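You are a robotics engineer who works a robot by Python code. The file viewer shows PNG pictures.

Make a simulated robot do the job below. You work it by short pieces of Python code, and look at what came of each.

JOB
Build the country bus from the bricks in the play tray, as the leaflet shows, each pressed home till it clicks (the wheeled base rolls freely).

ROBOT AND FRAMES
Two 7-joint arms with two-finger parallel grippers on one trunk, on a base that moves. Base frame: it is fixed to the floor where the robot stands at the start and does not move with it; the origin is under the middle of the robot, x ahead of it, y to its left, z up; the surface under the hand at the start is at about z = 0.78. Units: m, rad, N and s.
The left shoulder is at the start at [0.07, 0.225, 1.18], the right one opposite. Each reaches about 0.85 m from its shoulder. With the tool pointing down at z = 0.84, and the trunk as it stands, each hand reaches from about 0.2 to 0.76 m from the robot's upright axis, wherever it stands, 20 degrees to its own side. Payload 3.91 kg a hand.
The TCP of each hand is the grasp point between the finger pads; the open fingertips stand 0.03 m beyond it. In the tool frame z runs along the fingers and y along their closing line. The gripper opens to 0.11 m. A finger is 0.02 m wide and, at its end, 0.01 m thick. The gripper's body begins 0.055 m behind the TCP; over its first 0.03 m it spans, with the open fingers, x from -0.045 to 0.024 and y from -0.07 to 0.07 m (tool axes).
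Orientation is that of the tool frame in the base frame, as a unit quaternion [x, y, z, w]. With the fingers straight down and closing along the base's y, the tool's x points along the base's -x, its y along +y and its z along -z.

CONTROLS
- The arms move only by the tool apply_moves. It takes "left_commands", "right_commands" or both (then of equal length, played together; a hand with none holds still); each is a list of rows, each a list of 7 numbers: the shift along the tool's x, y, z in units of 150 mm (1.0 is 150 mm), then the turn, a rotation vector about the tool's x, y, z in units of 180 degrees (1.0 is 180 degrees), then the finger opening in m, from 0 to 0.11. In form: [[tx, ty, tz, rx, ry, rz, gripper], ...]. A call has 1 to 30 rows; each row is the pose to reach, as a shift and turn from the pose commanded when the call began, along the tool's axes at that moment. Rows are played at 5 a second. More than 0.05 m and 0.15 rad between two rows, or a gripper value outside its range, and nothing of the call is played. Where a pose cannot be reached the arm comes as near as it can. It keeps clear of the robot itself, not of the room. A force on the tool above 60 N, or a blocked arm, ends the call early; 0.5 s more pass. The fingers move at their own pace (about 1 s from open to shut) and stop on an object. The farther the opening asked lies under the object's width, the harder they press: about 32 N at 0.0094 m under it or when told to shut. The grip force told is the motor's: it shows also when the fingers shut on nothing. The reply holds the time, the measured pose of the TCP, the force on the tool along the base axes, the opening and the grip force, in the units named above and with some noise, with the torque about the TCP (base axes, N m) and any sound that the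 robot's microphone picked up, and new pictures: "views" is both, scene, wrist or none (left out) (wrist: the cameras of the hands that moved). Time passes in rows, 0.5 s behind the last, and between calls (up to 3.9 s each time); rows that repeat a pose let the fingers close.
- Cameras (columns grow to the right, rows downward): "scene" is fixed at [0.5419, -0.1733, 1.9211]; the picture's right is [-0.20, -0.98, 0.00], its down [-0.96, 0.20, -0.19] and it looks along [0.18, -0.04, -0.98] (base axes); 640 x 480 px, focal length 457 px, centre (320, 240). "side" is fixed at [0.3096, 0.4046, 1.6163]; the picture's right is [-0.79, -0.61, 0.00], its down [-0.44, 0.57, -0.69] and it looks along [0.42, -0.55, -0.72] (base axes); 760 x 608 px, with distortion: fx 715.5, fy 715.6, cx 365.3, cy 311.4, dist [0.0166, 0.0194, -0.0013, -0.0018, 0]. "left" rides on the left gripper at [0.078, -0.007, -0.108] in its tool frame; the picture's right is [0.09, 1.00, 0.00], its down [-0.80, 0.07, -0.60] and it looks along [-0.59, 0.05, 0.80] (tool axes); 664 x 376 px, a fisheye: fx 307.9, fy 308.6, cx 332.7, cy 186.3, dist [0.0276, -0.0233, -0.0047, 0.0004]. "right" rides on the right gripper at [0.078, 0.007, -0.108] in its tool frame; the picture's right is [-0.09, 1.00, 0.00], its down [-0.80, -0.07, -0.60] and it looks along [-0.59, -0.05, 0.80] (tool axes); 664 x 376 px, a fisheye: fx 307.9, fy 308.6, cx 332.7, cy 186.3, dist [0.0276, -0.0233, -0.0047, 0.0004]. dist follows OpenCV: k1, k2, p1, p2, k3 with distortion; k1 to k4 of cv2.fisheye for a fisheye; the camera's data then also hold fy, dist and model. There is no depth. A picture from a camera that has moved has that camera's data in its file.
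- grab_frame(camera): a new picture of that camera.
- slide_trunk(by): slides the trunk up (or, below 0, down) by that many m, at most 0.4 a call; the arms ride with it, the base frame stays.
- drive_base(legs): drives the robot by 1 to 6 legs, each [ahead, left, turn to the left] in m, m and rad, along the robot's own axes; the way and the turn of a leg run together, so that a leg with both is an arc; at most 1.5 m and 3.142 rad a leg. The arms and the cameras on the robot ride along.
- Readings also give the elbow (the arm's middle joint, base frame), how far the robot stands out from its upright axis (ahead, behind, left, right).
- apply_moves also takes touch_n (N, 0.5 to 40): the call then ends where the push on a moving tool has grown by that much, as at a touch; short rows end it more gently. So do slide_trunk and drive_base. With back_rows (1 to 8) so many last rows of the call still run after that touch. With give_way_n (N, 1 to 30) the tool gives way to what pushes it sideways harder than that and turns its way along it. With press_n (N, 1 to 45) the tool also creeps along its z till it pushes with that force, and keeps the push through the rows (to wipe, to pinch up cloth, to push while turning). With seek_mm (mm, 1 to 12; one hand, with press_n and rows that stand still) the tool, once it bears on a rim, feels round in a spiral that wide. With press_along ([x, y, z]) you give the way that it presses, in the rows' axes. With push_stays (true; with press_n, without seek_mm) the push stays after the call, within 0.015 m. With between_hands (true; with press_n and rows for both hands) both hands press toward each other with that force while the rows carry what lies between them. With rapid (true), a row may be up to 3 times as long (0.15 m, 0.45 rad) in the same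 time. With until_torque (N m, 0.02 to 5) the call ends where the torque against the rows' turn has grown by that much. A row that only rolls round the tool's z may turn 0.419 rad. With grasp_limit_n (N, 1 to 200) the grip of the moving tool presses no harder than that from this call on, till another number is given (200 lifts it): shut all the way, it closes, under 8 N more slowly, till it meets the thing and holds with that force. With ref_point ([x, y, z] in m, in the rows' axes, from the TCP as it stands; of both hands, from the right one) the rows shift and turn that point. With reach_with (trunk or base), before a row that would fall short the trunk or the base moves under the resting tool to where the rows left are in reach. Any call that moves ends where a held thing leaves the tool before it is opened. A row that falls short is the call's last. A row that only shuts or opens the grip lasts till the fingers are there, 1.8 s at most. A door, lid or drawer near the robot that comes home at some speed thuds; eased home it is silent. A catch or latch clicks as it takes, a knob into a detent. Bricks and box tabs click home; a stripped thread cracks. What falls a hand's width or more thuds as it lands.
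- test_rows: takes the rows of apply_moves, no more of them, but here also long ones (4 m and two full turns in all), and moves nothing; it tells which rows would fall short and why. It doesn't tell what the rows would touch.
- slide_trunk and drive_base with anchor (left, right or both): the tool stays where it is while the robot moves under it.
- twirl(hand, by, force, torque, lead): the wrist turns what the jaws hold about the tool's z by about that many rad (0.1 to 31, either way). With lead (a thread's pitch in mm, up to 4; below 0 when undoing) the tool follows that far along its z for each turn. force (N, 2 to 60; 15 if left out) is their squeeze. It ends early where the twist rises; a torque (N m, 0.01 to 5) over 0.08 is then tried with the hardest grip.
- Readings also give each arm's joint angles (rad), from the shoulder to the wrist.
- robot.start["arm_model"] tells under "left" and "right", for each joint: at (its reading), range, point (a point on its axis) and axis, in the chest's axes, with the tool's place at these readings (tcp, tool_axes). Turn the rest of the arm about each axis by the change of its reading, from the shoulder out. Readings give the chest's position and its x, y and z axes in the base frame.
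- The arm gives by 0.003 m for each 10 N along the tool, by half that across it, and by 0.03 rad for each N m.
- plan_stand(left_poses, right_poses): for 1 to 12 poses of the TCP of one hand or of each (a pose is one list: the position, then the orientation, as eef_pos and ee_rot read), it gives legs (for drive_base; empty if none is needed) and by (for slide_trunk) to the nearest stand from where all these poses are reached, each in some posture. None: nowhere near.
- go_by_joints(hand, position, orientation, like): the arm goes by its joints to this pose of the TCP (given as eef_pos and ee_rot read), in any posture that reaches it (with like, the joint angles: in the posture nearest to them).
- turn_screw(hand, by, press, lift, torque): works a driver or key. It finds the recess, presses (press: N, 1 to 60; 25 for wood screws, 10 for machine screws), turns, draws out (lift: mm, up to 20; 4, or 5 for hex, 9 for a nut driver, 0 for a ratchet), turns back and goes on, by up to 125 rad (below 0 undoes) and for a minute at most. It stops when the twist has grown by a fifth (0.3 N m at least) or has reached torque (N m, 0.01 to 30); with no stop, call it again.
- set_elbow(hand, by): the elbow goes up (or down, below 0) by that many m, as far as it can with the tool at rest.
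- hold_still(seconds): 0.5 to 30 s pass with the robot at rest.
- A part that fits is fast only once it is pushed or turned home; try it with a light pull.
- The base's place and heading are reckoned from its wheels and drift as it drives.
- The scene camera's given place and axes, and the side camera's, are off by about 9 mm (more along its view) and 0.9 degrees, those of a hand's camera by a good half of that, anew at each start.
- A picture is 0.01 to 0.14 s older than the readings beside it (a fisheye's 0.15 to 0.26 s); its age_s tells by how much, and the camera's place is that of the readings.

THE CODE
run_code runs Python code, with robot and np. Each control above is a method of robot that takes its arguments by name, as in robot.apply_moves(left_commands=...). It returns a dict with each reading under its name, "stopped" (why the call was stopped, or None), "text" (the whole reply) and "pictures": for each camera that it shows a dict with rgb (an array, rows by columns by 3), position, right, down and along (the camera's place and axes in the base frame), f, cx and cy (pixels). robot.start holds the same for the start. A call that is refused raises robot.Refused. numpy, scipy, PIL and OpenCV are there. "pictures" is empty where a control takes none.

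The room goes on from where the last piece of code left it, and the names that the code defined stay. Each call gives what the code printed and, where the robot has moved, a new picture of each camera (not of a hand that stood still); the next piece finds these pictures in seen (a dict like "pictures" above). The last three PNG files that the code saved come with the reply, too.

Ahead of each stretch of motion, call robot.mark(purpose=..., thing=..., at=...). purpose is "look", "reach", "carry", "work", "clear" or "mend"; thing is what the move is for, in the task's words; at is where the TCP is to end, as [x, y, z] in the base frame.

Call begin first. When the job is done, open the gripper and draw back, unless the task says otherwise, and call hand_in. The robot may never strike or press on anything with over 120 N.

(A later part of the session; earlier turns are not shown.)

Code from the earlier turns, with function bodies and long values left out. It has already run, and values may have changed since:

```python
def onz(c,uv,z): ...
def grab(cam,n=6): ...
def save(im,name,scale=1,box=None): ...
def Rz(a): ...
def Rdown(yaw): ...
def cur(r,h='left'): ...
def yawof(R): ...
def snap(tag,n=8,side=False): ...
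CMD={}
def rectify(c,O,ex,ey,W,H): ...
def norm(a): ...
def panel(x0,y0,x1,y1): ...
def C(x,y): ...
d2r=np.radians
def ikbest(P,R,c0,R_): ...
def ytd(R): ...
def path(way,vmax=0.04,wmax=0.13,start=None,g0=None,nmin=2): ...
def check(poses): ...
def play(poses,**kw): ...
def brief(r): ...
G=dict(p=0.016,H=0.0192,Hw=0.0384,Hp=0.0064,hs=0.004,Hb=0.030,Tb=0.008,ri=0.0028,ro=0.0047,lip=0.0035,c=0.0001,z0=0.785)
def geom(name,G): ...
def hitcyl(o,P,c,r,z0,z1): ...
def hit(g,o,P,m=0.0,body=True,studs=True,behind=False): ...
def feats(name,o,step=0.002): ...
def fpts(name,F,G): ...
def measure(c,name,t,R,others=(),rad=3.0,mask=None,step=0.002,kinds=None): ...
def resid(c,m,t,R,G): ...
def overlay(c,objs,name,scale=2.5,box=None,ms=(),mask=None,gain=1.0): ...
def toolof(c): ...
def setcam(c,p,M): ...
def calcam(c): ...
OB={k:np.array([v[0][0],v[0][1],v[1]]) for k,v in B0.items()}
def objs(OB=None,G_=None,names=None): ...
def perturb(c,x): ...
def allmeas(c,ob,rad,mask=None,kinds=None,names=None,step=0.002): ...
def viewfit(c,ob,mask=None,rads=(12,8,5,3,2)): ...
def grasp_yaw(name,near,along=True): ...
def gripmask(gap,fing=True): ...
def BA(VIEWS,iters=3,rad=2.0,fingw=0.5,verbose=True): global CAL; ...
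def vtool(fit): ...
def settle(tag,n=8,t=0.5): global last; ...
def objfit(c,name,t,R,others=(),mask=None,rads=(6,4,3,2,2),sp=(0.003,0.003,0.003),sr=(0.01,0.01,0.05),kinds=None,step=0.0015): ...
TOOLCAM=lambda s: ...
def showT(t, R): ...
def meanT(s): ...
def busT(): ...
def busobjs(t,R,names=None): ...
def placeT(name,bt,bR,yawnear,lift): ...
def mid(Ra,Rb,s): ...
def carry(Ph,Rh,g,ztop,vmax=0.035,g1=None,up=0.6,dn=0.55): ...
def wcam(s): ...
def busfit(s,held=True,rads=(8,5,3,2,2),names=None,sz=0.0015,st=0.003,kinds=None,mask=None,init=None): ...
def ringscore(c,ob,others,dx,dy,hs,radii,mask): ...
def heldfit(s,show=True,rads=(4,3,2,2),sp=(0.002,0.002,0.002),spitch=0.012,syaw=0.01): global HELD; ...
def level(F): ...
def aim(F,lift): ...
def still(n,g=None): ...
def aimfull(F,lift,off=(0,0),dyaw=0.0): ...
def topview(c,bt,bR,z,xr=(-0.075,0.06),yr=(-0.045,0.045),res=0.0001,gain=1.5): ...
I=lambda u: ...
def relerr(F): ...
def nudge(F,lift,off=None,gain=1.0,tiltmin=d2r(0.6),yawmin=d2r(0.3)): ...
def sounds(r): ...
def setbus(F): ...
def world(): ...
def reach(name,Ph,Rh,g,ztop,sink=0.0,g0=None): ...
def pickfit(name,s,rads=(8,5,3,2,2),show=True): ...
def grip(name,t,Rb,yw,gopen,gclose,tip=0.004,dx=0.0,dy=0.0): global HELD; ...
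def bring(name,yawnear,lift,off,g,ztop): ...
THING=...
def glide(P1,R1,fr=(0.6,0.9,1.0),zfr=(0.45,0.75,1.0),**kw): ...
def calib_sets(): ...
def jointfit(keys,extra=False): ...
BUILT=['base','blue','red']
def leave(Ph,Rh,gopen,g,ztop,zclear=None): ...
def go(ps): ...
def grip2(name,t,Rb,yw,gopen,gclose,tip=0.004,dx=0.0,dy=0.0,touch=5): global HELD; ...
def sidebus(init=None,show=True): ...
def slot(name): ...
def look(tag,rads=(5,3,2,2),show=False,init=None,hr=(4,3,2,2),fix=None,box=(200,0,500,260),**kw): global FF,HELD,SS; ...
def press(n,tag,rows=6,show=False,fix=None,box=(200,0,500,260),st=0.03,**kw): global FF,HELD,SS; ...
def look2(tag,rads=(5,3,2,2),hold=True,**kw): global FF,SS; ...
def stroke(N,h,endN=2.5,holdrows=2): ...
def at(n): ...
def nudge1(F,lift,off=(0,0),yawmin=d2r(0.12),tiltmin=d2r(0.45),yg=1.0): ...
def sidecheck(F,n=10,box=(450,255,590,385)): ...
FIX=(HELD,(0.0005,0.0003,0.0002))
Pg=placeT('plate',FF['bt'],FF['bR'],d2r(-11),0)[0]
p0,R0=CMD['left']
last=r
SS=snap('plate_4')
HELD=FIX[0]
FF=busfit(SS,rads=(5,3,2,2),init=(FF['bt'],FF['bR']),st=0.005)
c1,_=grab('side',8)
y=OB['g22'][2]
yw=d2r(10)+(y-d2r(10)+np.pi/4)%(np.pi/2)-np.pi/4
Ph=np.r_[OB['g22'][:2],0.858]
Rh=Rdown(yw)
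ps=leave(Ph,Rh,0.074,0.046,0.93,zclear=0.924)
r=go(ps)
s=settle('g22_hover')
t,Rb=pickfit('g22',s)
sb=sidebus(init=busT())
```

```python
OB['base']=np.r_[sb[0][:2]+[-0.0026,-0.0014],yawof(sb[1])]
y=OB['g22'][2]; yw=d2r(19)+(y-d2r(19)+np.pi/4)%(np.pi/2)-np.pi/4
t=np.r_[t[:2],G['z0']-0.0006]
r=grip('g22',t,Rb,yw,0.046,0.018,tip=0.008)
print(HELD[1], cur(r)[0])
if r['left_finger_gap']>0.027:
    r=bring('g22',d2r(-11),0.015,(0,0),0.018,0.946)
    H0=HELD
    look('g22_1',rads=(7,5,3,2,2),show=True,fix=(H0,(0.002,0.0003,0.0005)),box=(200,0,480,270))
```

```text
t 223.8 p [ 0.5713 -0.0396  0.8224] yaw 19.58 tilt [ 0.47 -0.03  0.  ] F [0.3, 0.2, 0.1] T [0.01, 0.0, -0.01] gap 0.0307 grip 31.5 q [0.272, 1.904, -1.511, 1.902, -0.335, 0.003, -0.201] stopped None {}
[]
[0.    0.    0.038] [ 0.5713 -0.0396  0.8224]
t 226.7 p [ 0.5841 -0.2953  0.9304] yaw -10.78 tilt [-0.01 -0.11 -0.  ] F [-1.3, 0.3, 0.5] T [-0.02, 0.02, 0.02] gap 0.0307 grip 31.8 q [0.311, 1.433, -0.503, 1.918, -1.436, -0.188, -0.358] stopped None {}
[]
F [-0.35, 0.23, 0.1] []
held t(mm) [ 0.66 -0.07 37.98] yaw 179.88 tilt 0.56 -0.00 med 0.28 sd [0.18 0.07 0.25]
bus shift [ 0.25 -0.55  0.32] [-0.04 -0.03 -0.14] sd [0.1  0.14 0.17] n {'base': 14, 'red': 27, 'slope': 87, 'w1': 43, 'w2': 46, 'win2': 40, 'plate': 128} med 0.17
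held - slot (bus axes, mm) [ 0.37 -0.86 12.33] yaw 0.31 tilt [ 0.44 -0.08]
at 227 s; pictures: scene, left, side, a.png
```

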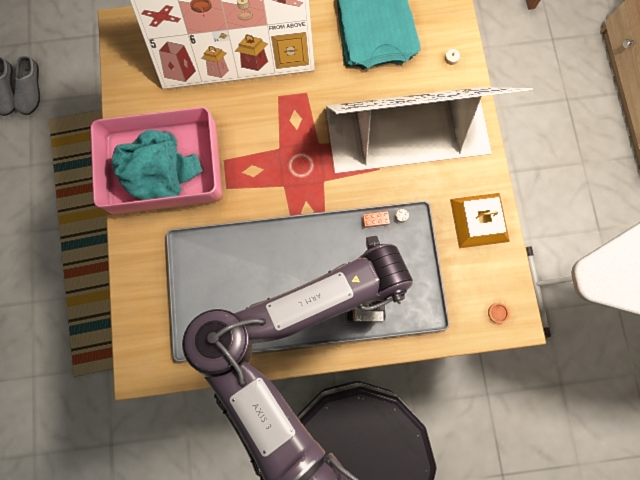

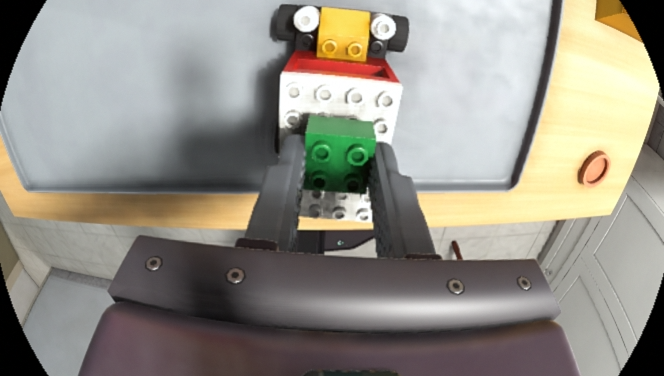

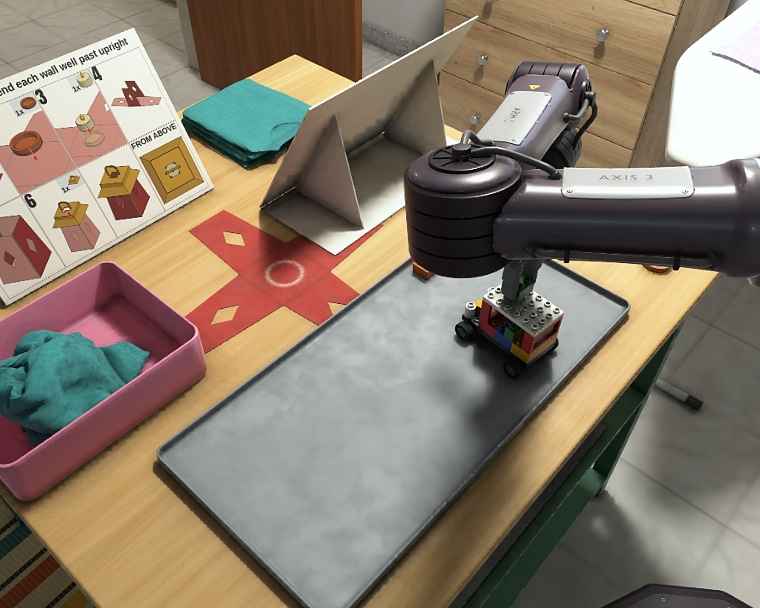

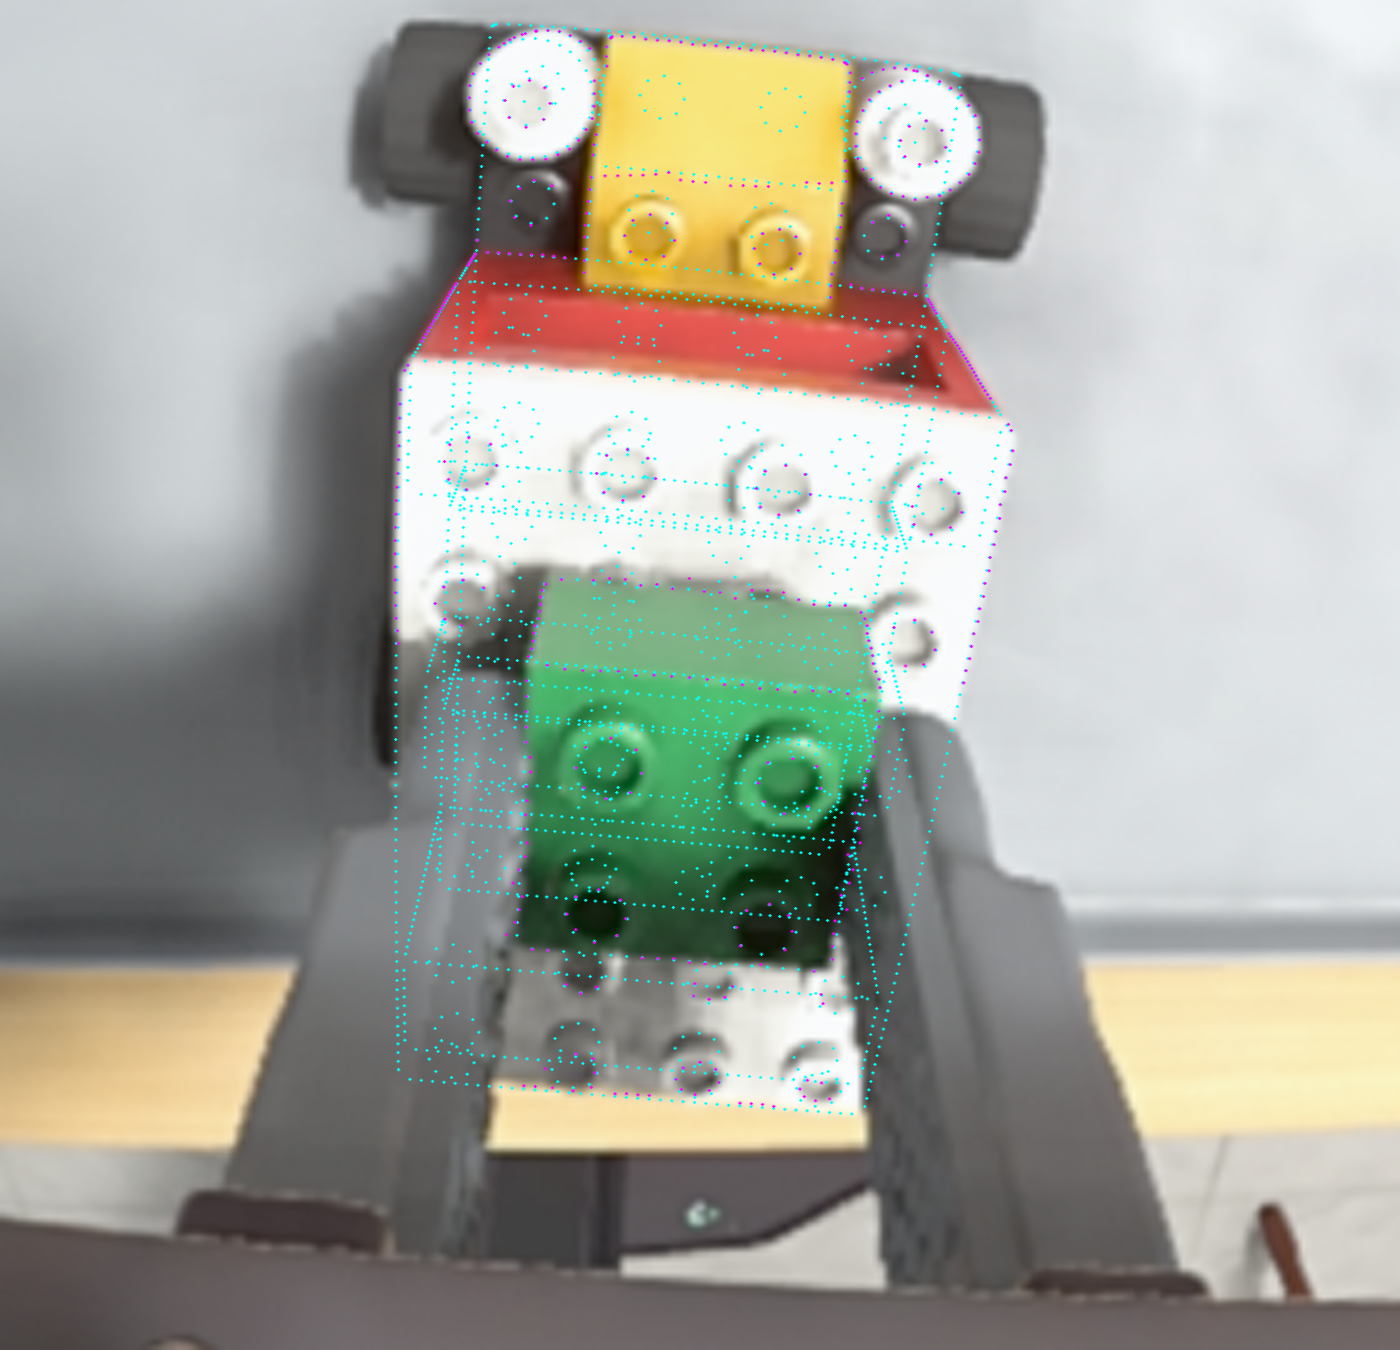

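```python
HELD=H0; m=heldfit(SS,spitch=0.002,sp=(0.002,0.0003,0.0004)); FF=busfit(SS,rads=(3,2,2),init=(FF['bt'],FF['bR']))
FIX=(HELD,(0.001,0.0003,0.0002))
glide(*nudge1(FF,0.0075,off=(0,0.00005),yawmin=d2r(0.35),tiltmin=d2r(0.6)))
look2('g22_2')
rel,e,tl=relerr(FF); print(rel*1000)
if np.hypot(*rel[:2])<0.0012 and rel[2]>0.0055:
    glide(*nudge1(FF,0.0022,off=(0,0.00005),yawmin=d2r(0.4),tiltmin=d2r(0.6)),fr=(1,1),zfr=(0.3,1))
    look2('g22_3')
```

```text
held t(mm) [ 0.53 -0.06 38.01] yaw 179.92 tilt 0.02 -0.00 med 0.28 sd [0.15 0.07 0.23]
bus shift [ 0.01 -0.02  0.  ] [-0.01 -0.01  0.01] sd [0.1  0.14 0.17] n {'base': 14, 'red': 27, 'slope': 87, 'w1': 43, 'w2': 46, 'win2': 40, 'plate': 128} med 0.17
held - slot (bus axes, mm) [ 0.26 -0.88 12.3 ] yaw 0.34 tilt [-0.1  -0.09]
F [0.26, -0.3, -0.3] []
bus shift [0.   1.1  0.84] [ 0.01  0.01 -0.02] sd [0.1  0.14 0.17] n {'base': 13, 'red': 27, 'slope': 83, 'w1': 45, 'w2': 44, 'win2': 40, 'plate': 131} med 0.18
held - slot (bus axes, mm) [-0.18 -0.25  8.38] yaw 0.37 tilt [-0.14 -0.09]
[-0.1798 -0.2505  8.3843]
F [-0.14, -0.7, 2.07] []
bus shift [ 0.83 -1.11 -0.52] [-0.01 -0.04 -0.09] sd [0.1  0.13 0.15] n {'base': 15, 'red': 29, 'slope': 81, 'w1': 45, 'w2': 44, 'win2': 40, 'plate': 134} med 0.16
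held - slot (bus axes, mm) [0.12 0.24 2.85] yaw 0.35 tilt [-0.13 -0.03]
at 230 s; pictures: scene, left, side
```

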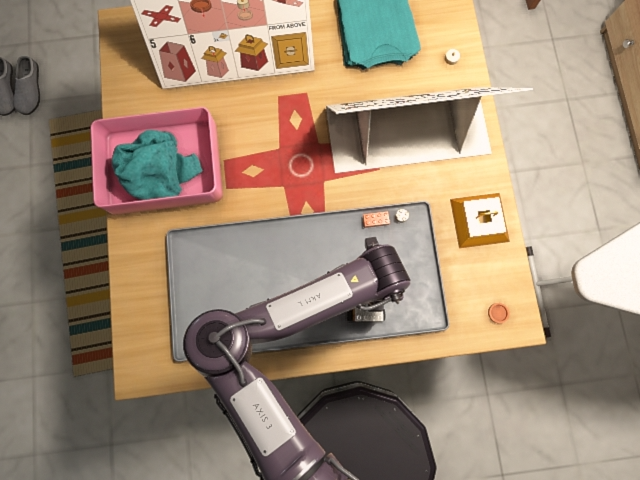

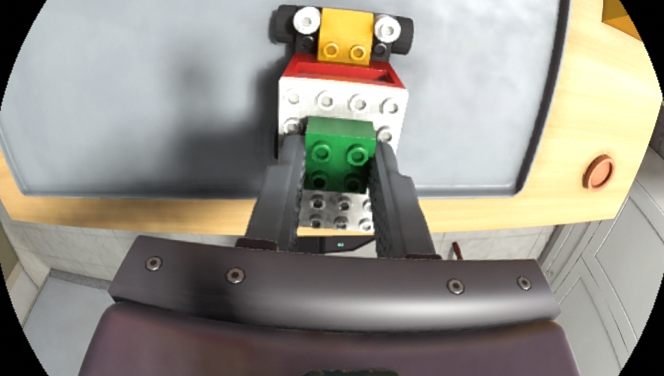

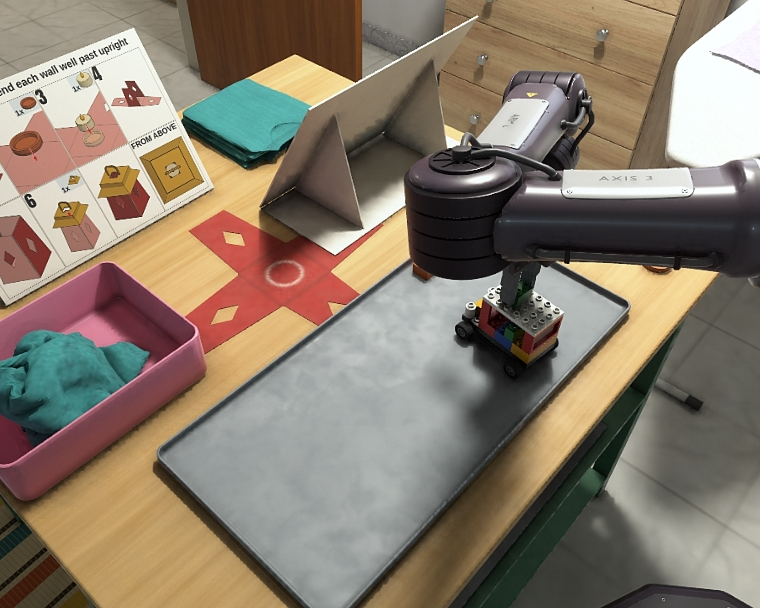

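```python
Pg=placeT('g22',FF['bt'],FF['bR'],d2r(-11),0)[0]
robot.mark(purpose="work",thing=THING['g22'],at=[float(x) for x in Pg])
p0,R0=CMD['left']
ps=[(p0+np.array([0,0.001*k,0]),R0,CMD['g']) for k in (0.3,0.6,0.85,1,1,1)]
r=play(ps,press_n=21); brief(r); print(sounds(r),r.get('left_mean force')); last=r
look2('g22_4',hold=False,st=0.01)
```

```text
t 231.3 p [ 0.5846 -0.2948  0.9169] yaw -10.78 tilt [ 0.14  0.22 -0.  ] F [-0.8, -2.1, 20.6] T [0.12, 0.08, -0.02] gap 0.0304 grip 32.2 q [0.293, 1.415, -0.52, 1.892, -1.403, -0.215, -0.384] stopped None {'heard': 'click'}
['heard: click'] [0.08, -0.79, 20.85]
F [0.08, -0.79, 20.85] ['heard: click']
bus shift [-0.02  0.1  -1.59] [ 0.1  -0.07  0.04] sd [0.11 0.15 0.15] n {'base': 14, 'red': 29, 'slope': 81, 'w1': 43, 'w2': 44, 'win2': 40, 'plate': 137} med 0.16
held - slot (bus axes, mm) [ 0.13  0.14 -0.61] yaw 0.38 tilt [ 0.11 -0.08]
at 232 s; pictures: scene, left, side
```

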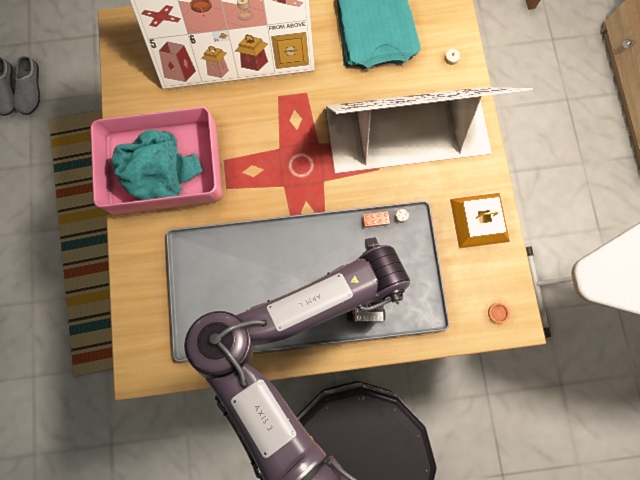

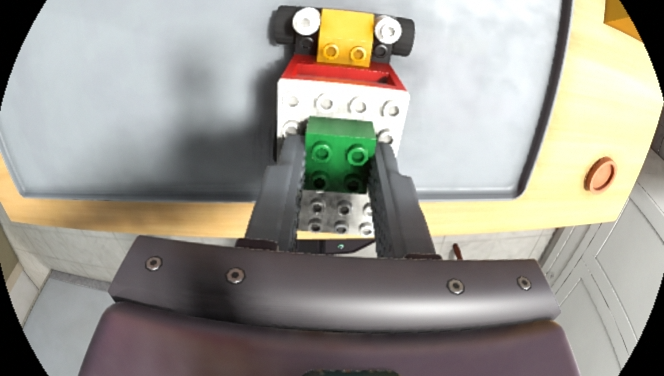

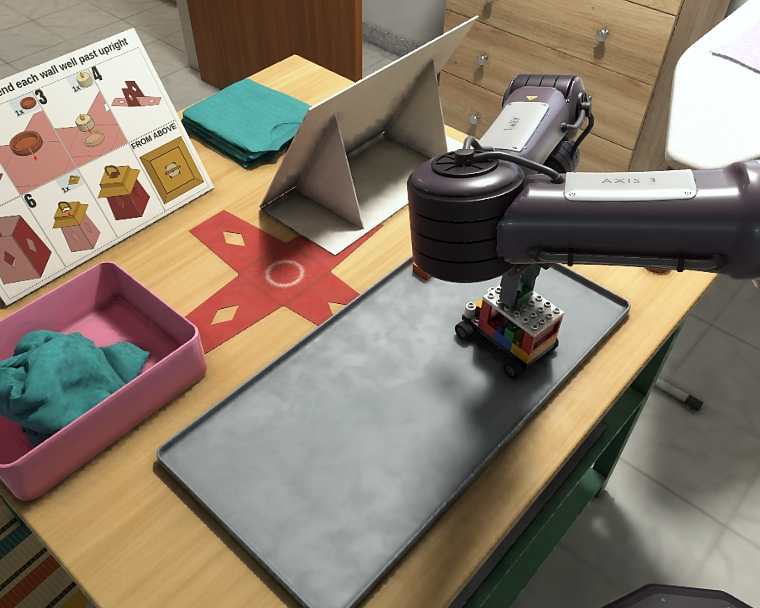

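```python
BUILT.append('g22'); setbus(FF)
Ph=np.r_[OB['tan'][:2]+[-0.001,-0.002],0.858]; Rh=Rdown(d2r(-8))
robot.mark(purpose="reach",thing=THING['tan'],at=[float(Ph[0]),float(Ph[1]),0.823])
ps=leave(Ph,Rh,0.04,0.04,0.946,zclear=0.942)
for p,R,g in ps: print(p.round(4),round(np.degrees(yawof(R)),1),round(g,4))
r=go(ps)
s=settle('tan_hover'); t,Rb=pickfit('tan',s)
sb=sidebus(init=busT())
```

```text
[ 0.5832 -0.2934  0.9157] -10.8 0.018
[ 0.5832 -0.2934  0.9157] -10.8 0.04
[ 0.5832 -0.2934  0.9381] -10.8 0.04
[ 0.5976 -0.3042  0.9472] -10.6 0.04
[ 0.6327 -0.3305  0.95  ] -10.0 0.04
[ 0.6617 -0.3522  0.9498] -9.5 0.04
[ 0.6905 -0.3738  0.9491] -9.0 0.04
[ 0.7163 -0.3931  0.9474] -8.6 0.04
[ 0.7414 -0.4119  0.9285] -8.2 0.04
[ 0.7578 -0.4242  0.8986] -8.0 0.04
[ 0.7625 -0.4278  0.8722] -8.0 0.04
[ 0.7632 -0.4283  0.859 ] -8.0 0.04
[ 0.7632 -0.4283  0.858 ] -8.0 0.04
t 235.8 p [ 0.7641 -0.4262  0.8575] yaw -8.26 tilt [ 0.01  0.11 -0.  ] F [-0.8, -0.2, 0.0] T [-0.02, 0.0, -0.01] gap 0.0404 grip 0.0 q [1.344, 0.646, -1.916, 0.456, -1.171, 0.337, -0.794] stopped None {}
[]
tan moved [-1.6  -4.16 -0.53] yaw -0.31 med 0.18 n 109
side: bus at [ 0.5876 -0.2926  0.7853] -11.05
at 236 s; pictures: scene, left, side, a.png, b.png
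```

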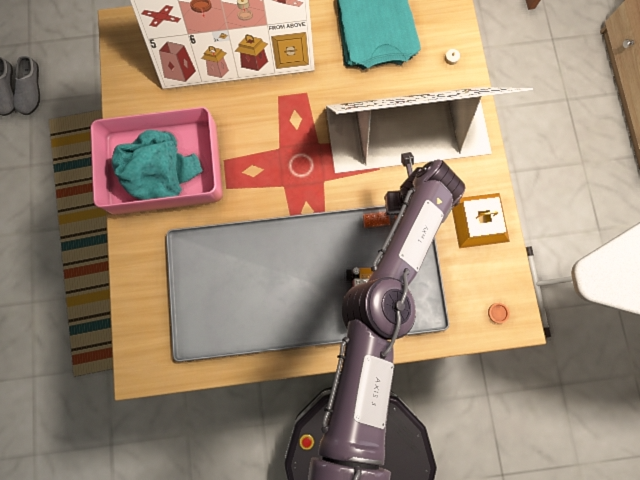

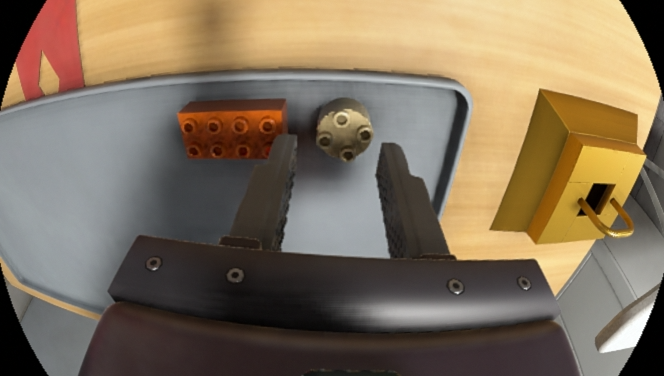

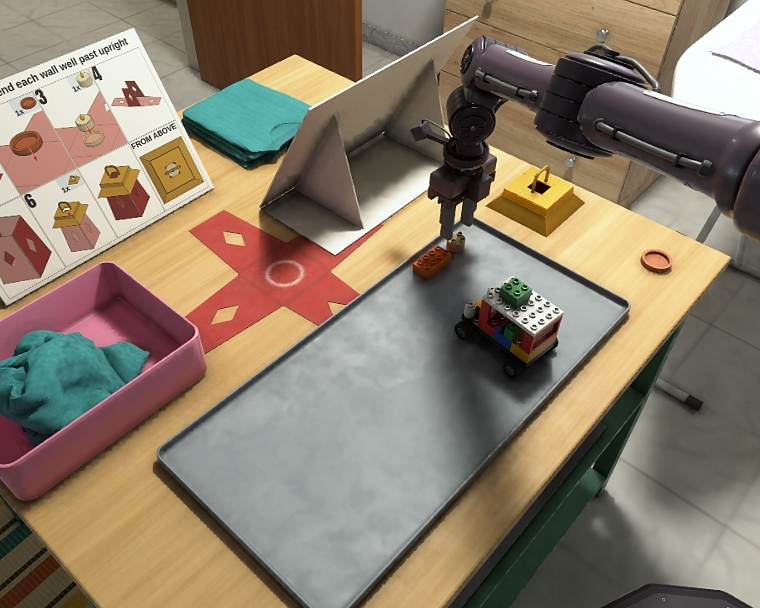

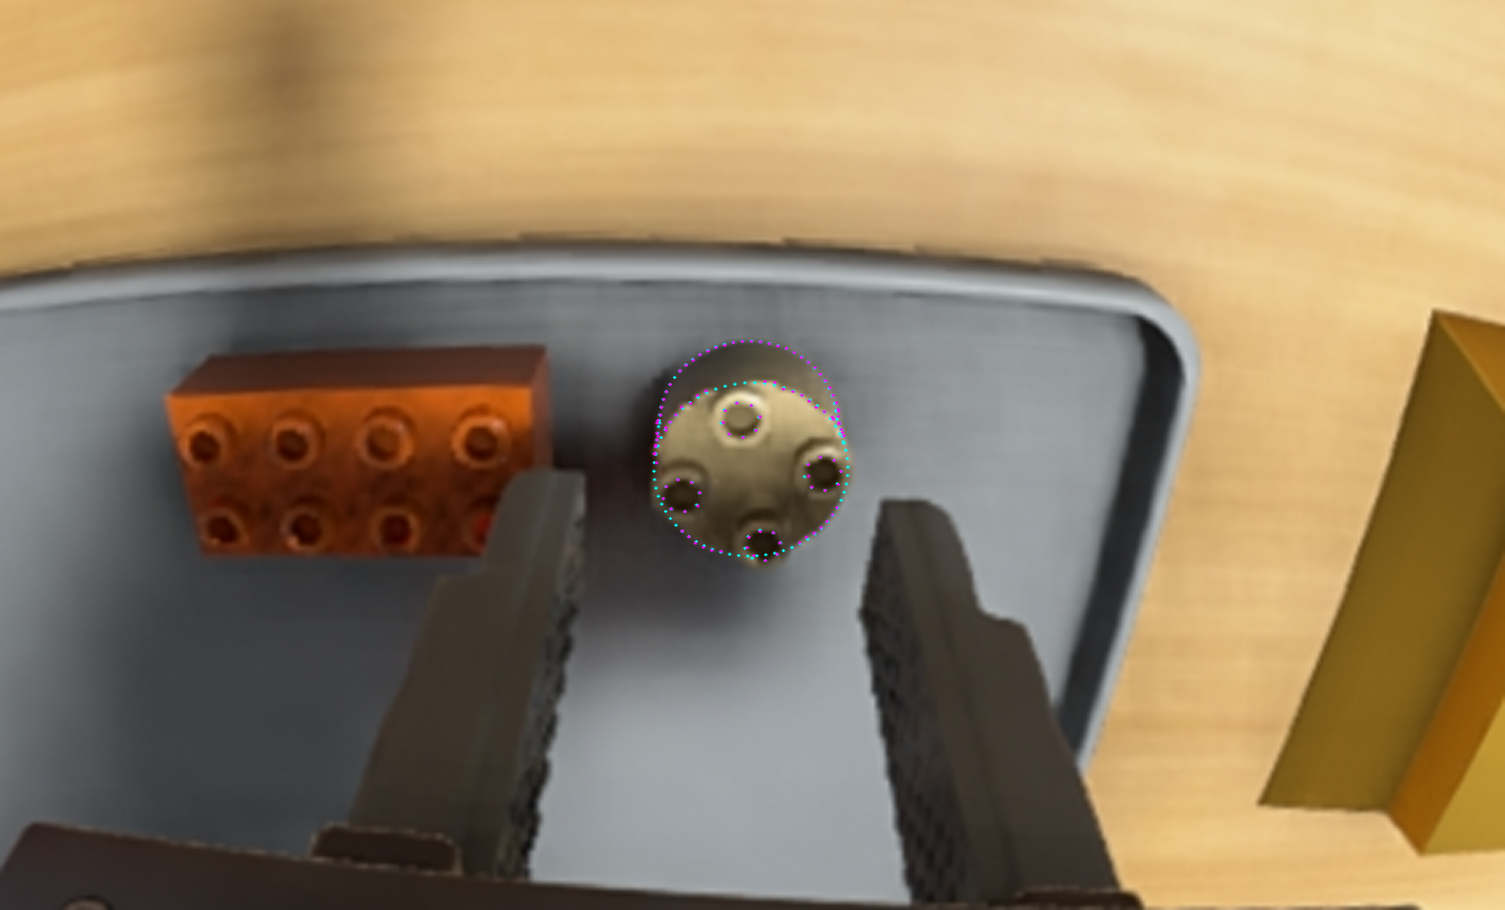

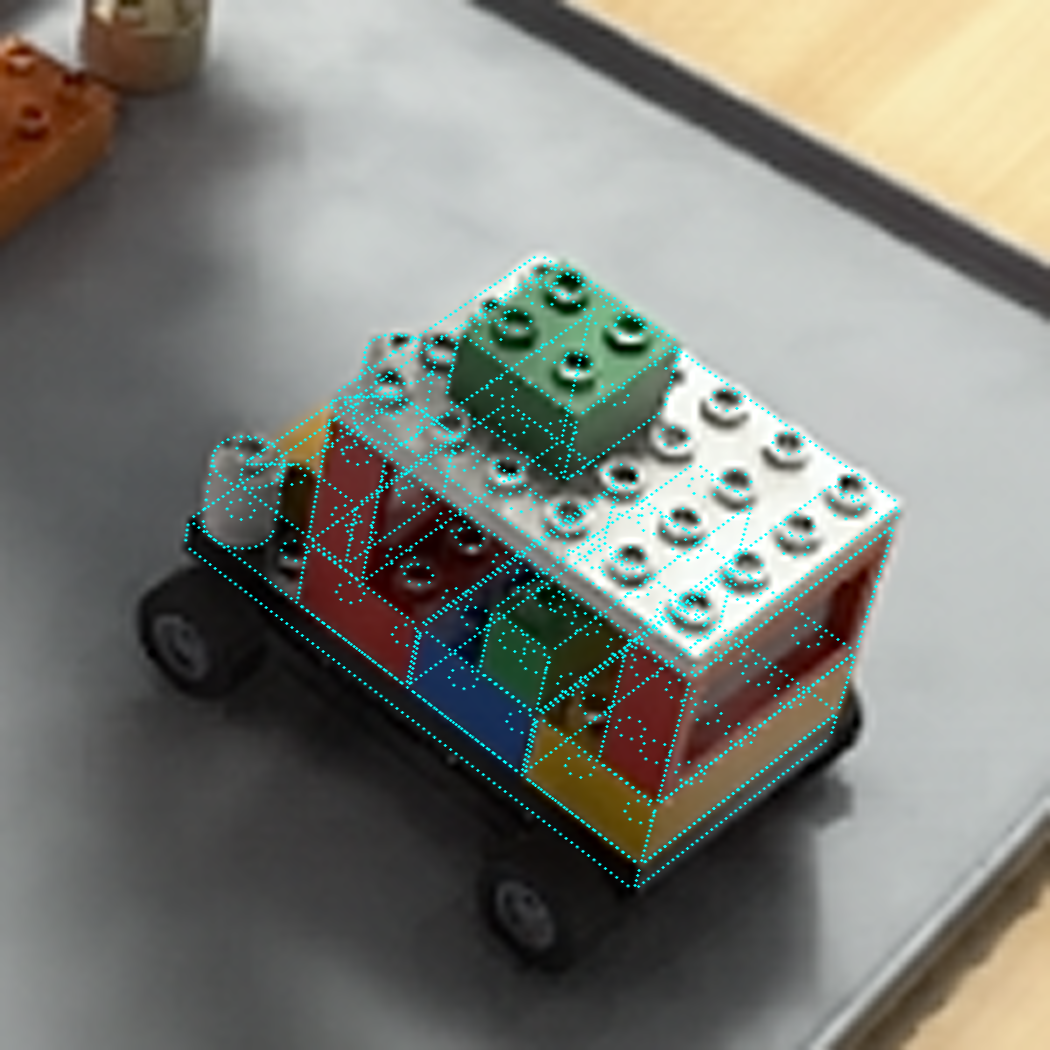

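```python
c,P,R=wcam(s); o=OB['orange']
to,Ro,m,e,sdv=objfit(c,'orange',np.array([o[0]-0.0016,o[1]-0.004,t[2]]),Rz(o[2]),[('tan',t,Rb)],gripmask(s['gap']),(6,4,3,2,2),sp=(0.004,0.004,0.0005),sr=(0.003,0.003,0.05))
print('orange',to,np.degrees(yawof(Ro)),e,'tan',t,np.degrees(yawof(Rb)))
rimuv=np.array([(600,282),(750,282),(900,291)])/3.5+[130,0]
rim=onz(c,rimuv,t[2]+0.0105); print(rim)
d=rim[2,:2]-rim[0,:2]; d/=np.linalg.norm(d); nrm=np.array([-d[1],d[0]]); nrm*=np.sign(nrm[0]); print('rim distance',(rim[1,:2]-t[:2])@nrm)
for yw_ in (-38,-33,-28,-23,-18,-13,-8):
    Rr=Rdown(d2r(yw_)); pts=np.array([t+Rr@np.array([x,s_*y,0]) for s_ in(-1,1) for x in(-0.01,0,0.01) for y in(0.0195,0.0295)])
    q=(pts-to)@Ro; co=np.hypot(np.maximum(np.abs(q[:,0])-0.0314,0),np.maximum(np.abs(q[:,1])-0.0156,0)).min()
    print(yw_,'to orange',round(co*1000,1),'to rim',round(((rim[1,:2]-pts[:,:2])@nrm).min()*1000,1))
Pg=np.r_[t[:2],t[2]+0.038]
print(check([(Pg+[0,0,0.015],Rdown(d2r(-16)),0.039),(Pg,Rdown(d2r(-23)),0.039)]))
overlay(c,[('orange',to,Ro),('tan',t,Rb)],'c.png',5,(160,50,420,190),gain=1.4)
```

```text
orange [ 0.7665 -0.3644  0.7846] -94.50968043488872 0.12956833002254087 tan [ 0.7626 -0.4304  0.7848] -127.95126401672707
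[[ 0.7928 -0.4087  0.7953]
 [ 0.7914 -0.4318  0.7953]
 [ 0.7892 -0.4552  0.7953]]
rim distance 0.028809507126363446
-38 to orange 4.6 to rim 4.2
-33 to orange 4.0 to rim 5.9
-28 to orange 3.7 to rim 7.8
-23 to orange 3.5 to rim 9.9
-18 to orange 3.7 to rim 12.2
-13 to orange 4.0 to rim 14.5
-8 to orange 4.6 to rim 17.0
every row is in reach
at 236 s; pictures: scene, side, c.png
```

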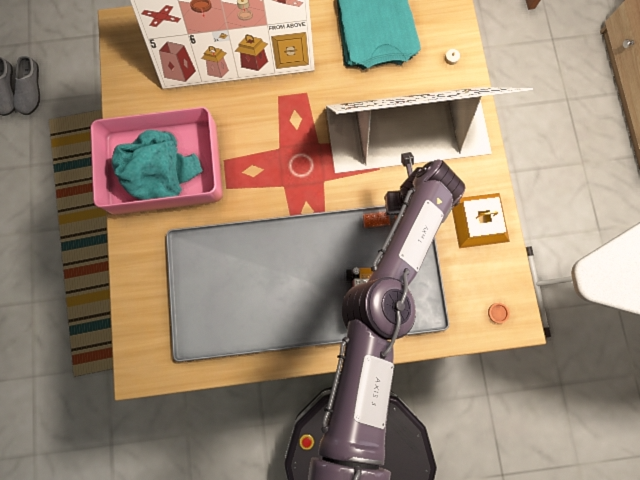

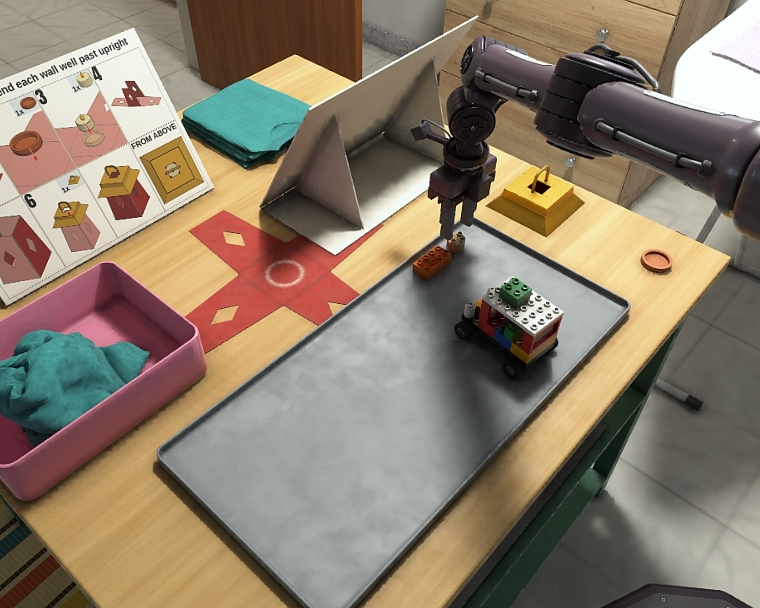

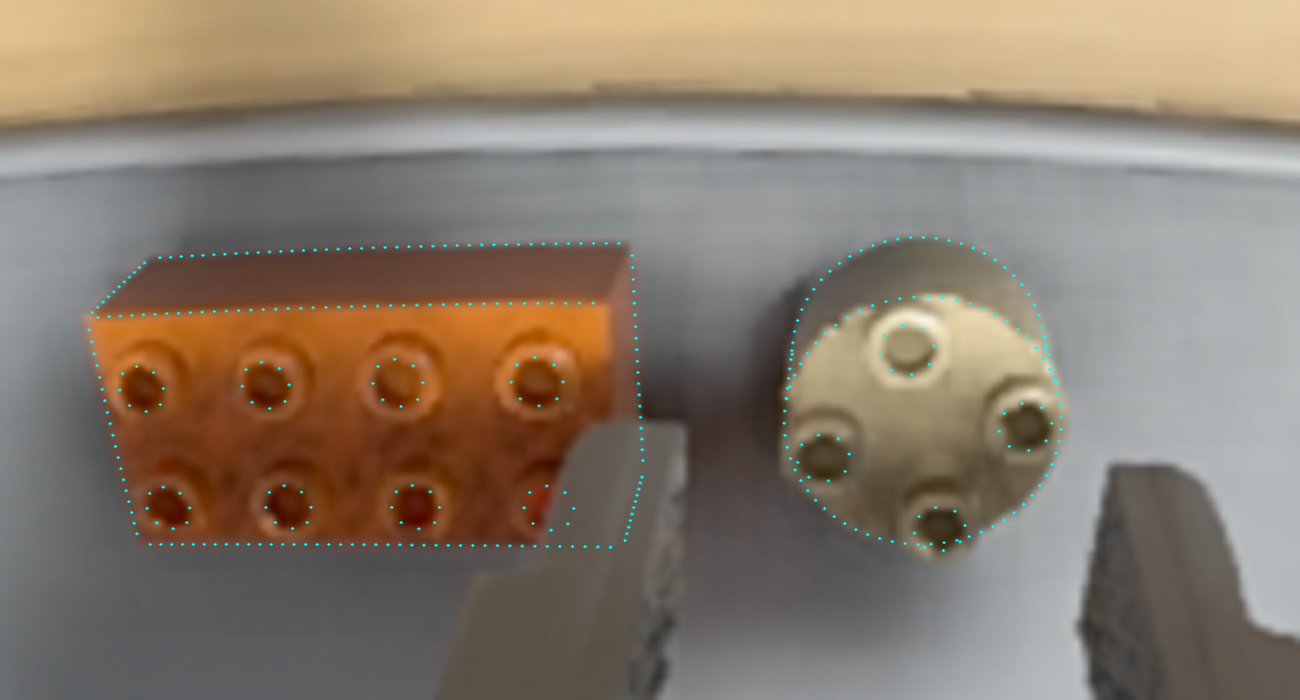

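```python
OB['base']=np.r_[sb[0][:2]+[-0.0026,-0.0016],yawof(sb[1])]
CMD['left']=(P,R); Rg=Rdown(d2r(-35)); Pg=np.r_[t[:2],t[2]+0.038]
ps=[(np.r_[P[:2]+(Pg-P)[:2]*a,z],mid(R,Rg,a),0.04) for a,z in((0.22,0.855),(0.5,0.8515),(0.78,0.8475),(1.0,0.8425))]
ps+=[(Pg+[0,0,h],Rg,0.04) for h in(0.014,0.008,0.003,0.0)]
print(check(ps))
r=play(ps,touch_n=5); brief(r); last=r
if not r['stopped']:
    r=play([(Pg,Rg,0.018)]); brief(r); print(sounds(r)); last=r
    HELD=('tan',Rg.T@(t-Pg)*[1,0,1],Rg.T@Rb); del OB['tan']; H0=HELD; print(showT(*HELD[1:]))
    SS=snap('tan_grip'); m=heldfit(SS,sp=(0.002,0.0003,0.0006))
    overlay(TOOLCAM(SS),[HELD],'a.png',7,(220,80,420,220),ms=[m],gain=1.5)
```

```text
every row is in reach
t 238.4 p [ 0.7624 -0.4307  0.8212] yaw -34.91 tilt [ 0.25  0.04 -0.  ] F [0.1, 0.2, 0.1] T [0.01, 0.01, -0.01] gap 0.0404 grip 0.1 q [1.276, 0.517, -2.18, 0.305, -1.011, 0.586, -1.121] stopped None {}
t 239.1 p [ 0.7622 -0.431   0.8216] yaw -34.91 tilt [ 0.33 -0.1   0.  ] F [0.5, 0.2, -0.3] T [-0.03, 0.0, -0.02] gap 0.0306 grip 31.5 q [1.276, 0.513, -2.187, 0.302, -1.009, 0.593, -1.117] stopped None {}
[]
t(mm) [ 0.  0. 38.] yaw -92.95 tilt -0.01 -0.02
held t(mm) [-0.29  0.02 37.4 ] yaw -93.14 tilt 0.02 0.04 med 0.26 sd [0.09 0.17 0.36]
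at 239 s; pictures: scene, left, side, a.png
```

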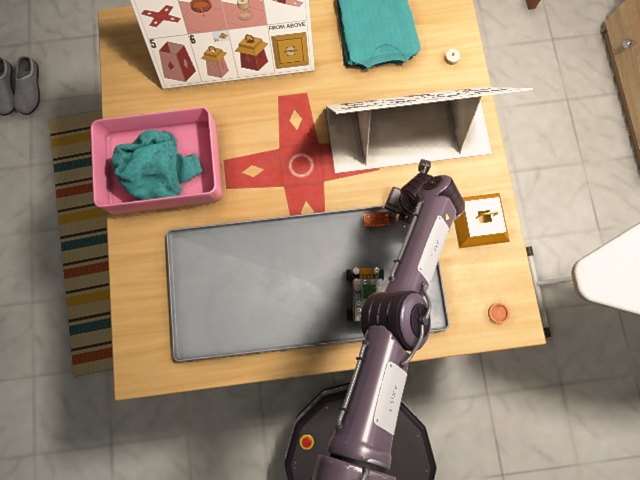

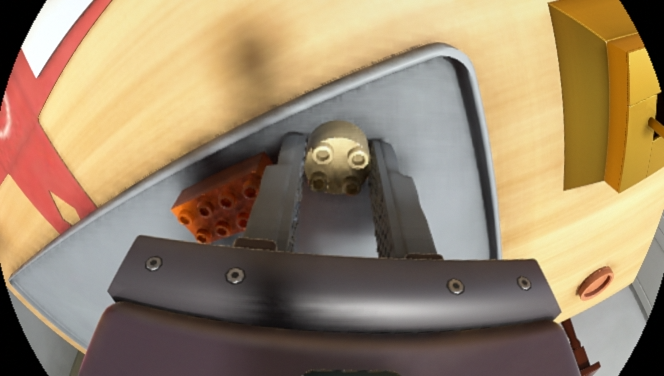

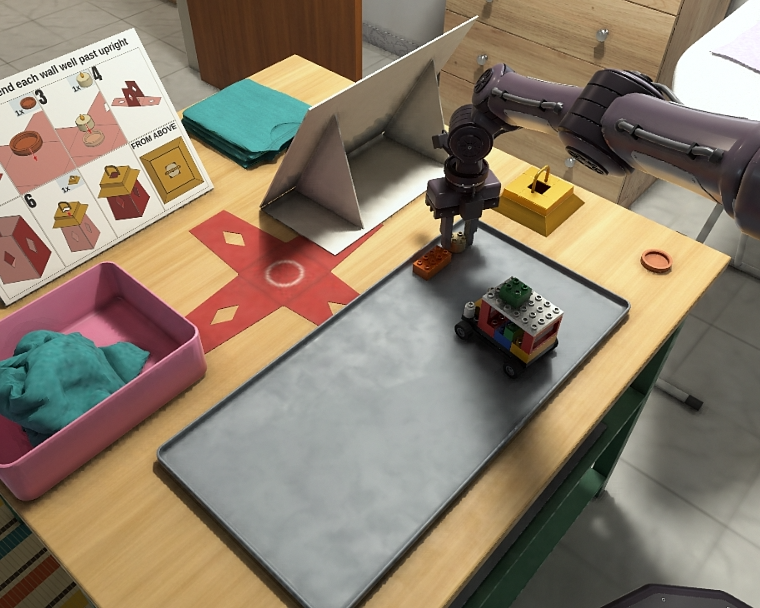

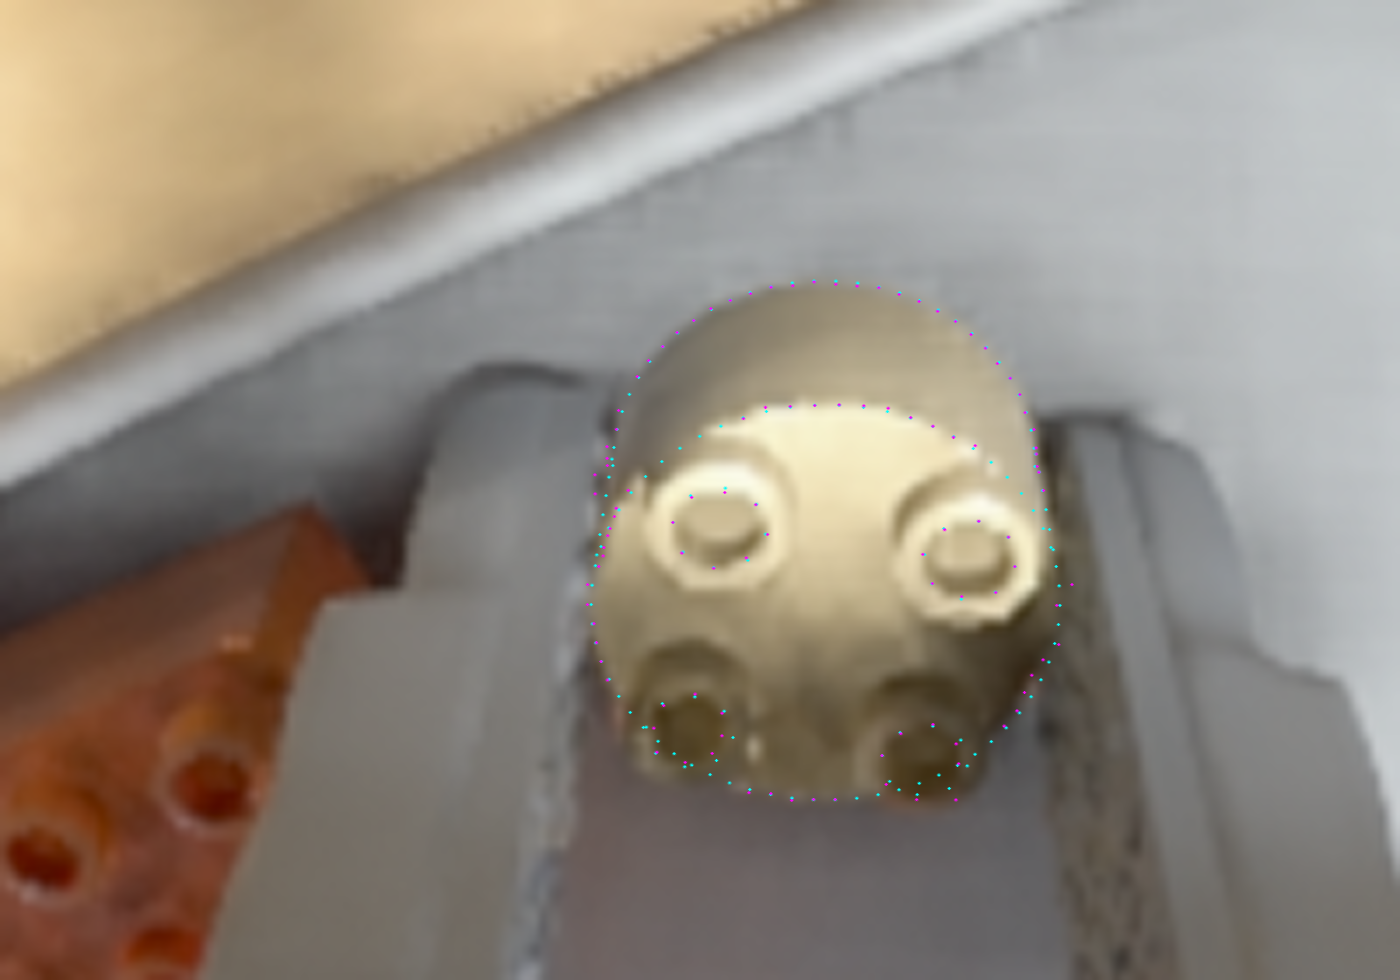

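```python
HELD=(HELD[0],np.array([HELD[1][0]+0.0001,0.0,0.0372]),HELD[2]); H0=HELD
r=bring('tan',d2r(-11),0.016,(0,0),0.018,0.96)
look('tan_1',rads=(7,5,3,2,2),show=True,fix=(H0,(0.002,0.0003,0.0004)),box=(200,0,480,250))
```

```text
t 242.8 p [ 0.538  -0.2873  0.9351] yaw -8.02 tilt [-0.11  0.01  0.  ] F [0.1, -0.5, 0.1] T [0.01, 0.02, 0.0] gap 0.0306 grip 32.1 q [1.655, 1.539, -1.953, 2.114, -1.311, -0.152, -0.145] stopped None {}
[]
F [0.23, 0.04, -0.06] []
held t(mm) [ 0.    0.13 37.53] yaw -93.05 tilt 0.02 0.23 med 0.42 sd [0.08 0.17 0.27]
bus shift [ 0.14 -0.78  0.95] [-0.22  0.04 -0.18] sd [0.28 0.19 0.15] n {'plate': 189, 'g22': 111} med 0.16
held - slot (bus axes, mm) [ 0.74 -2.04 16.1 ] yaw 0.17 tilt [0.19 0.26]
at 243 s; pictures: scene, left, side, a.png
```

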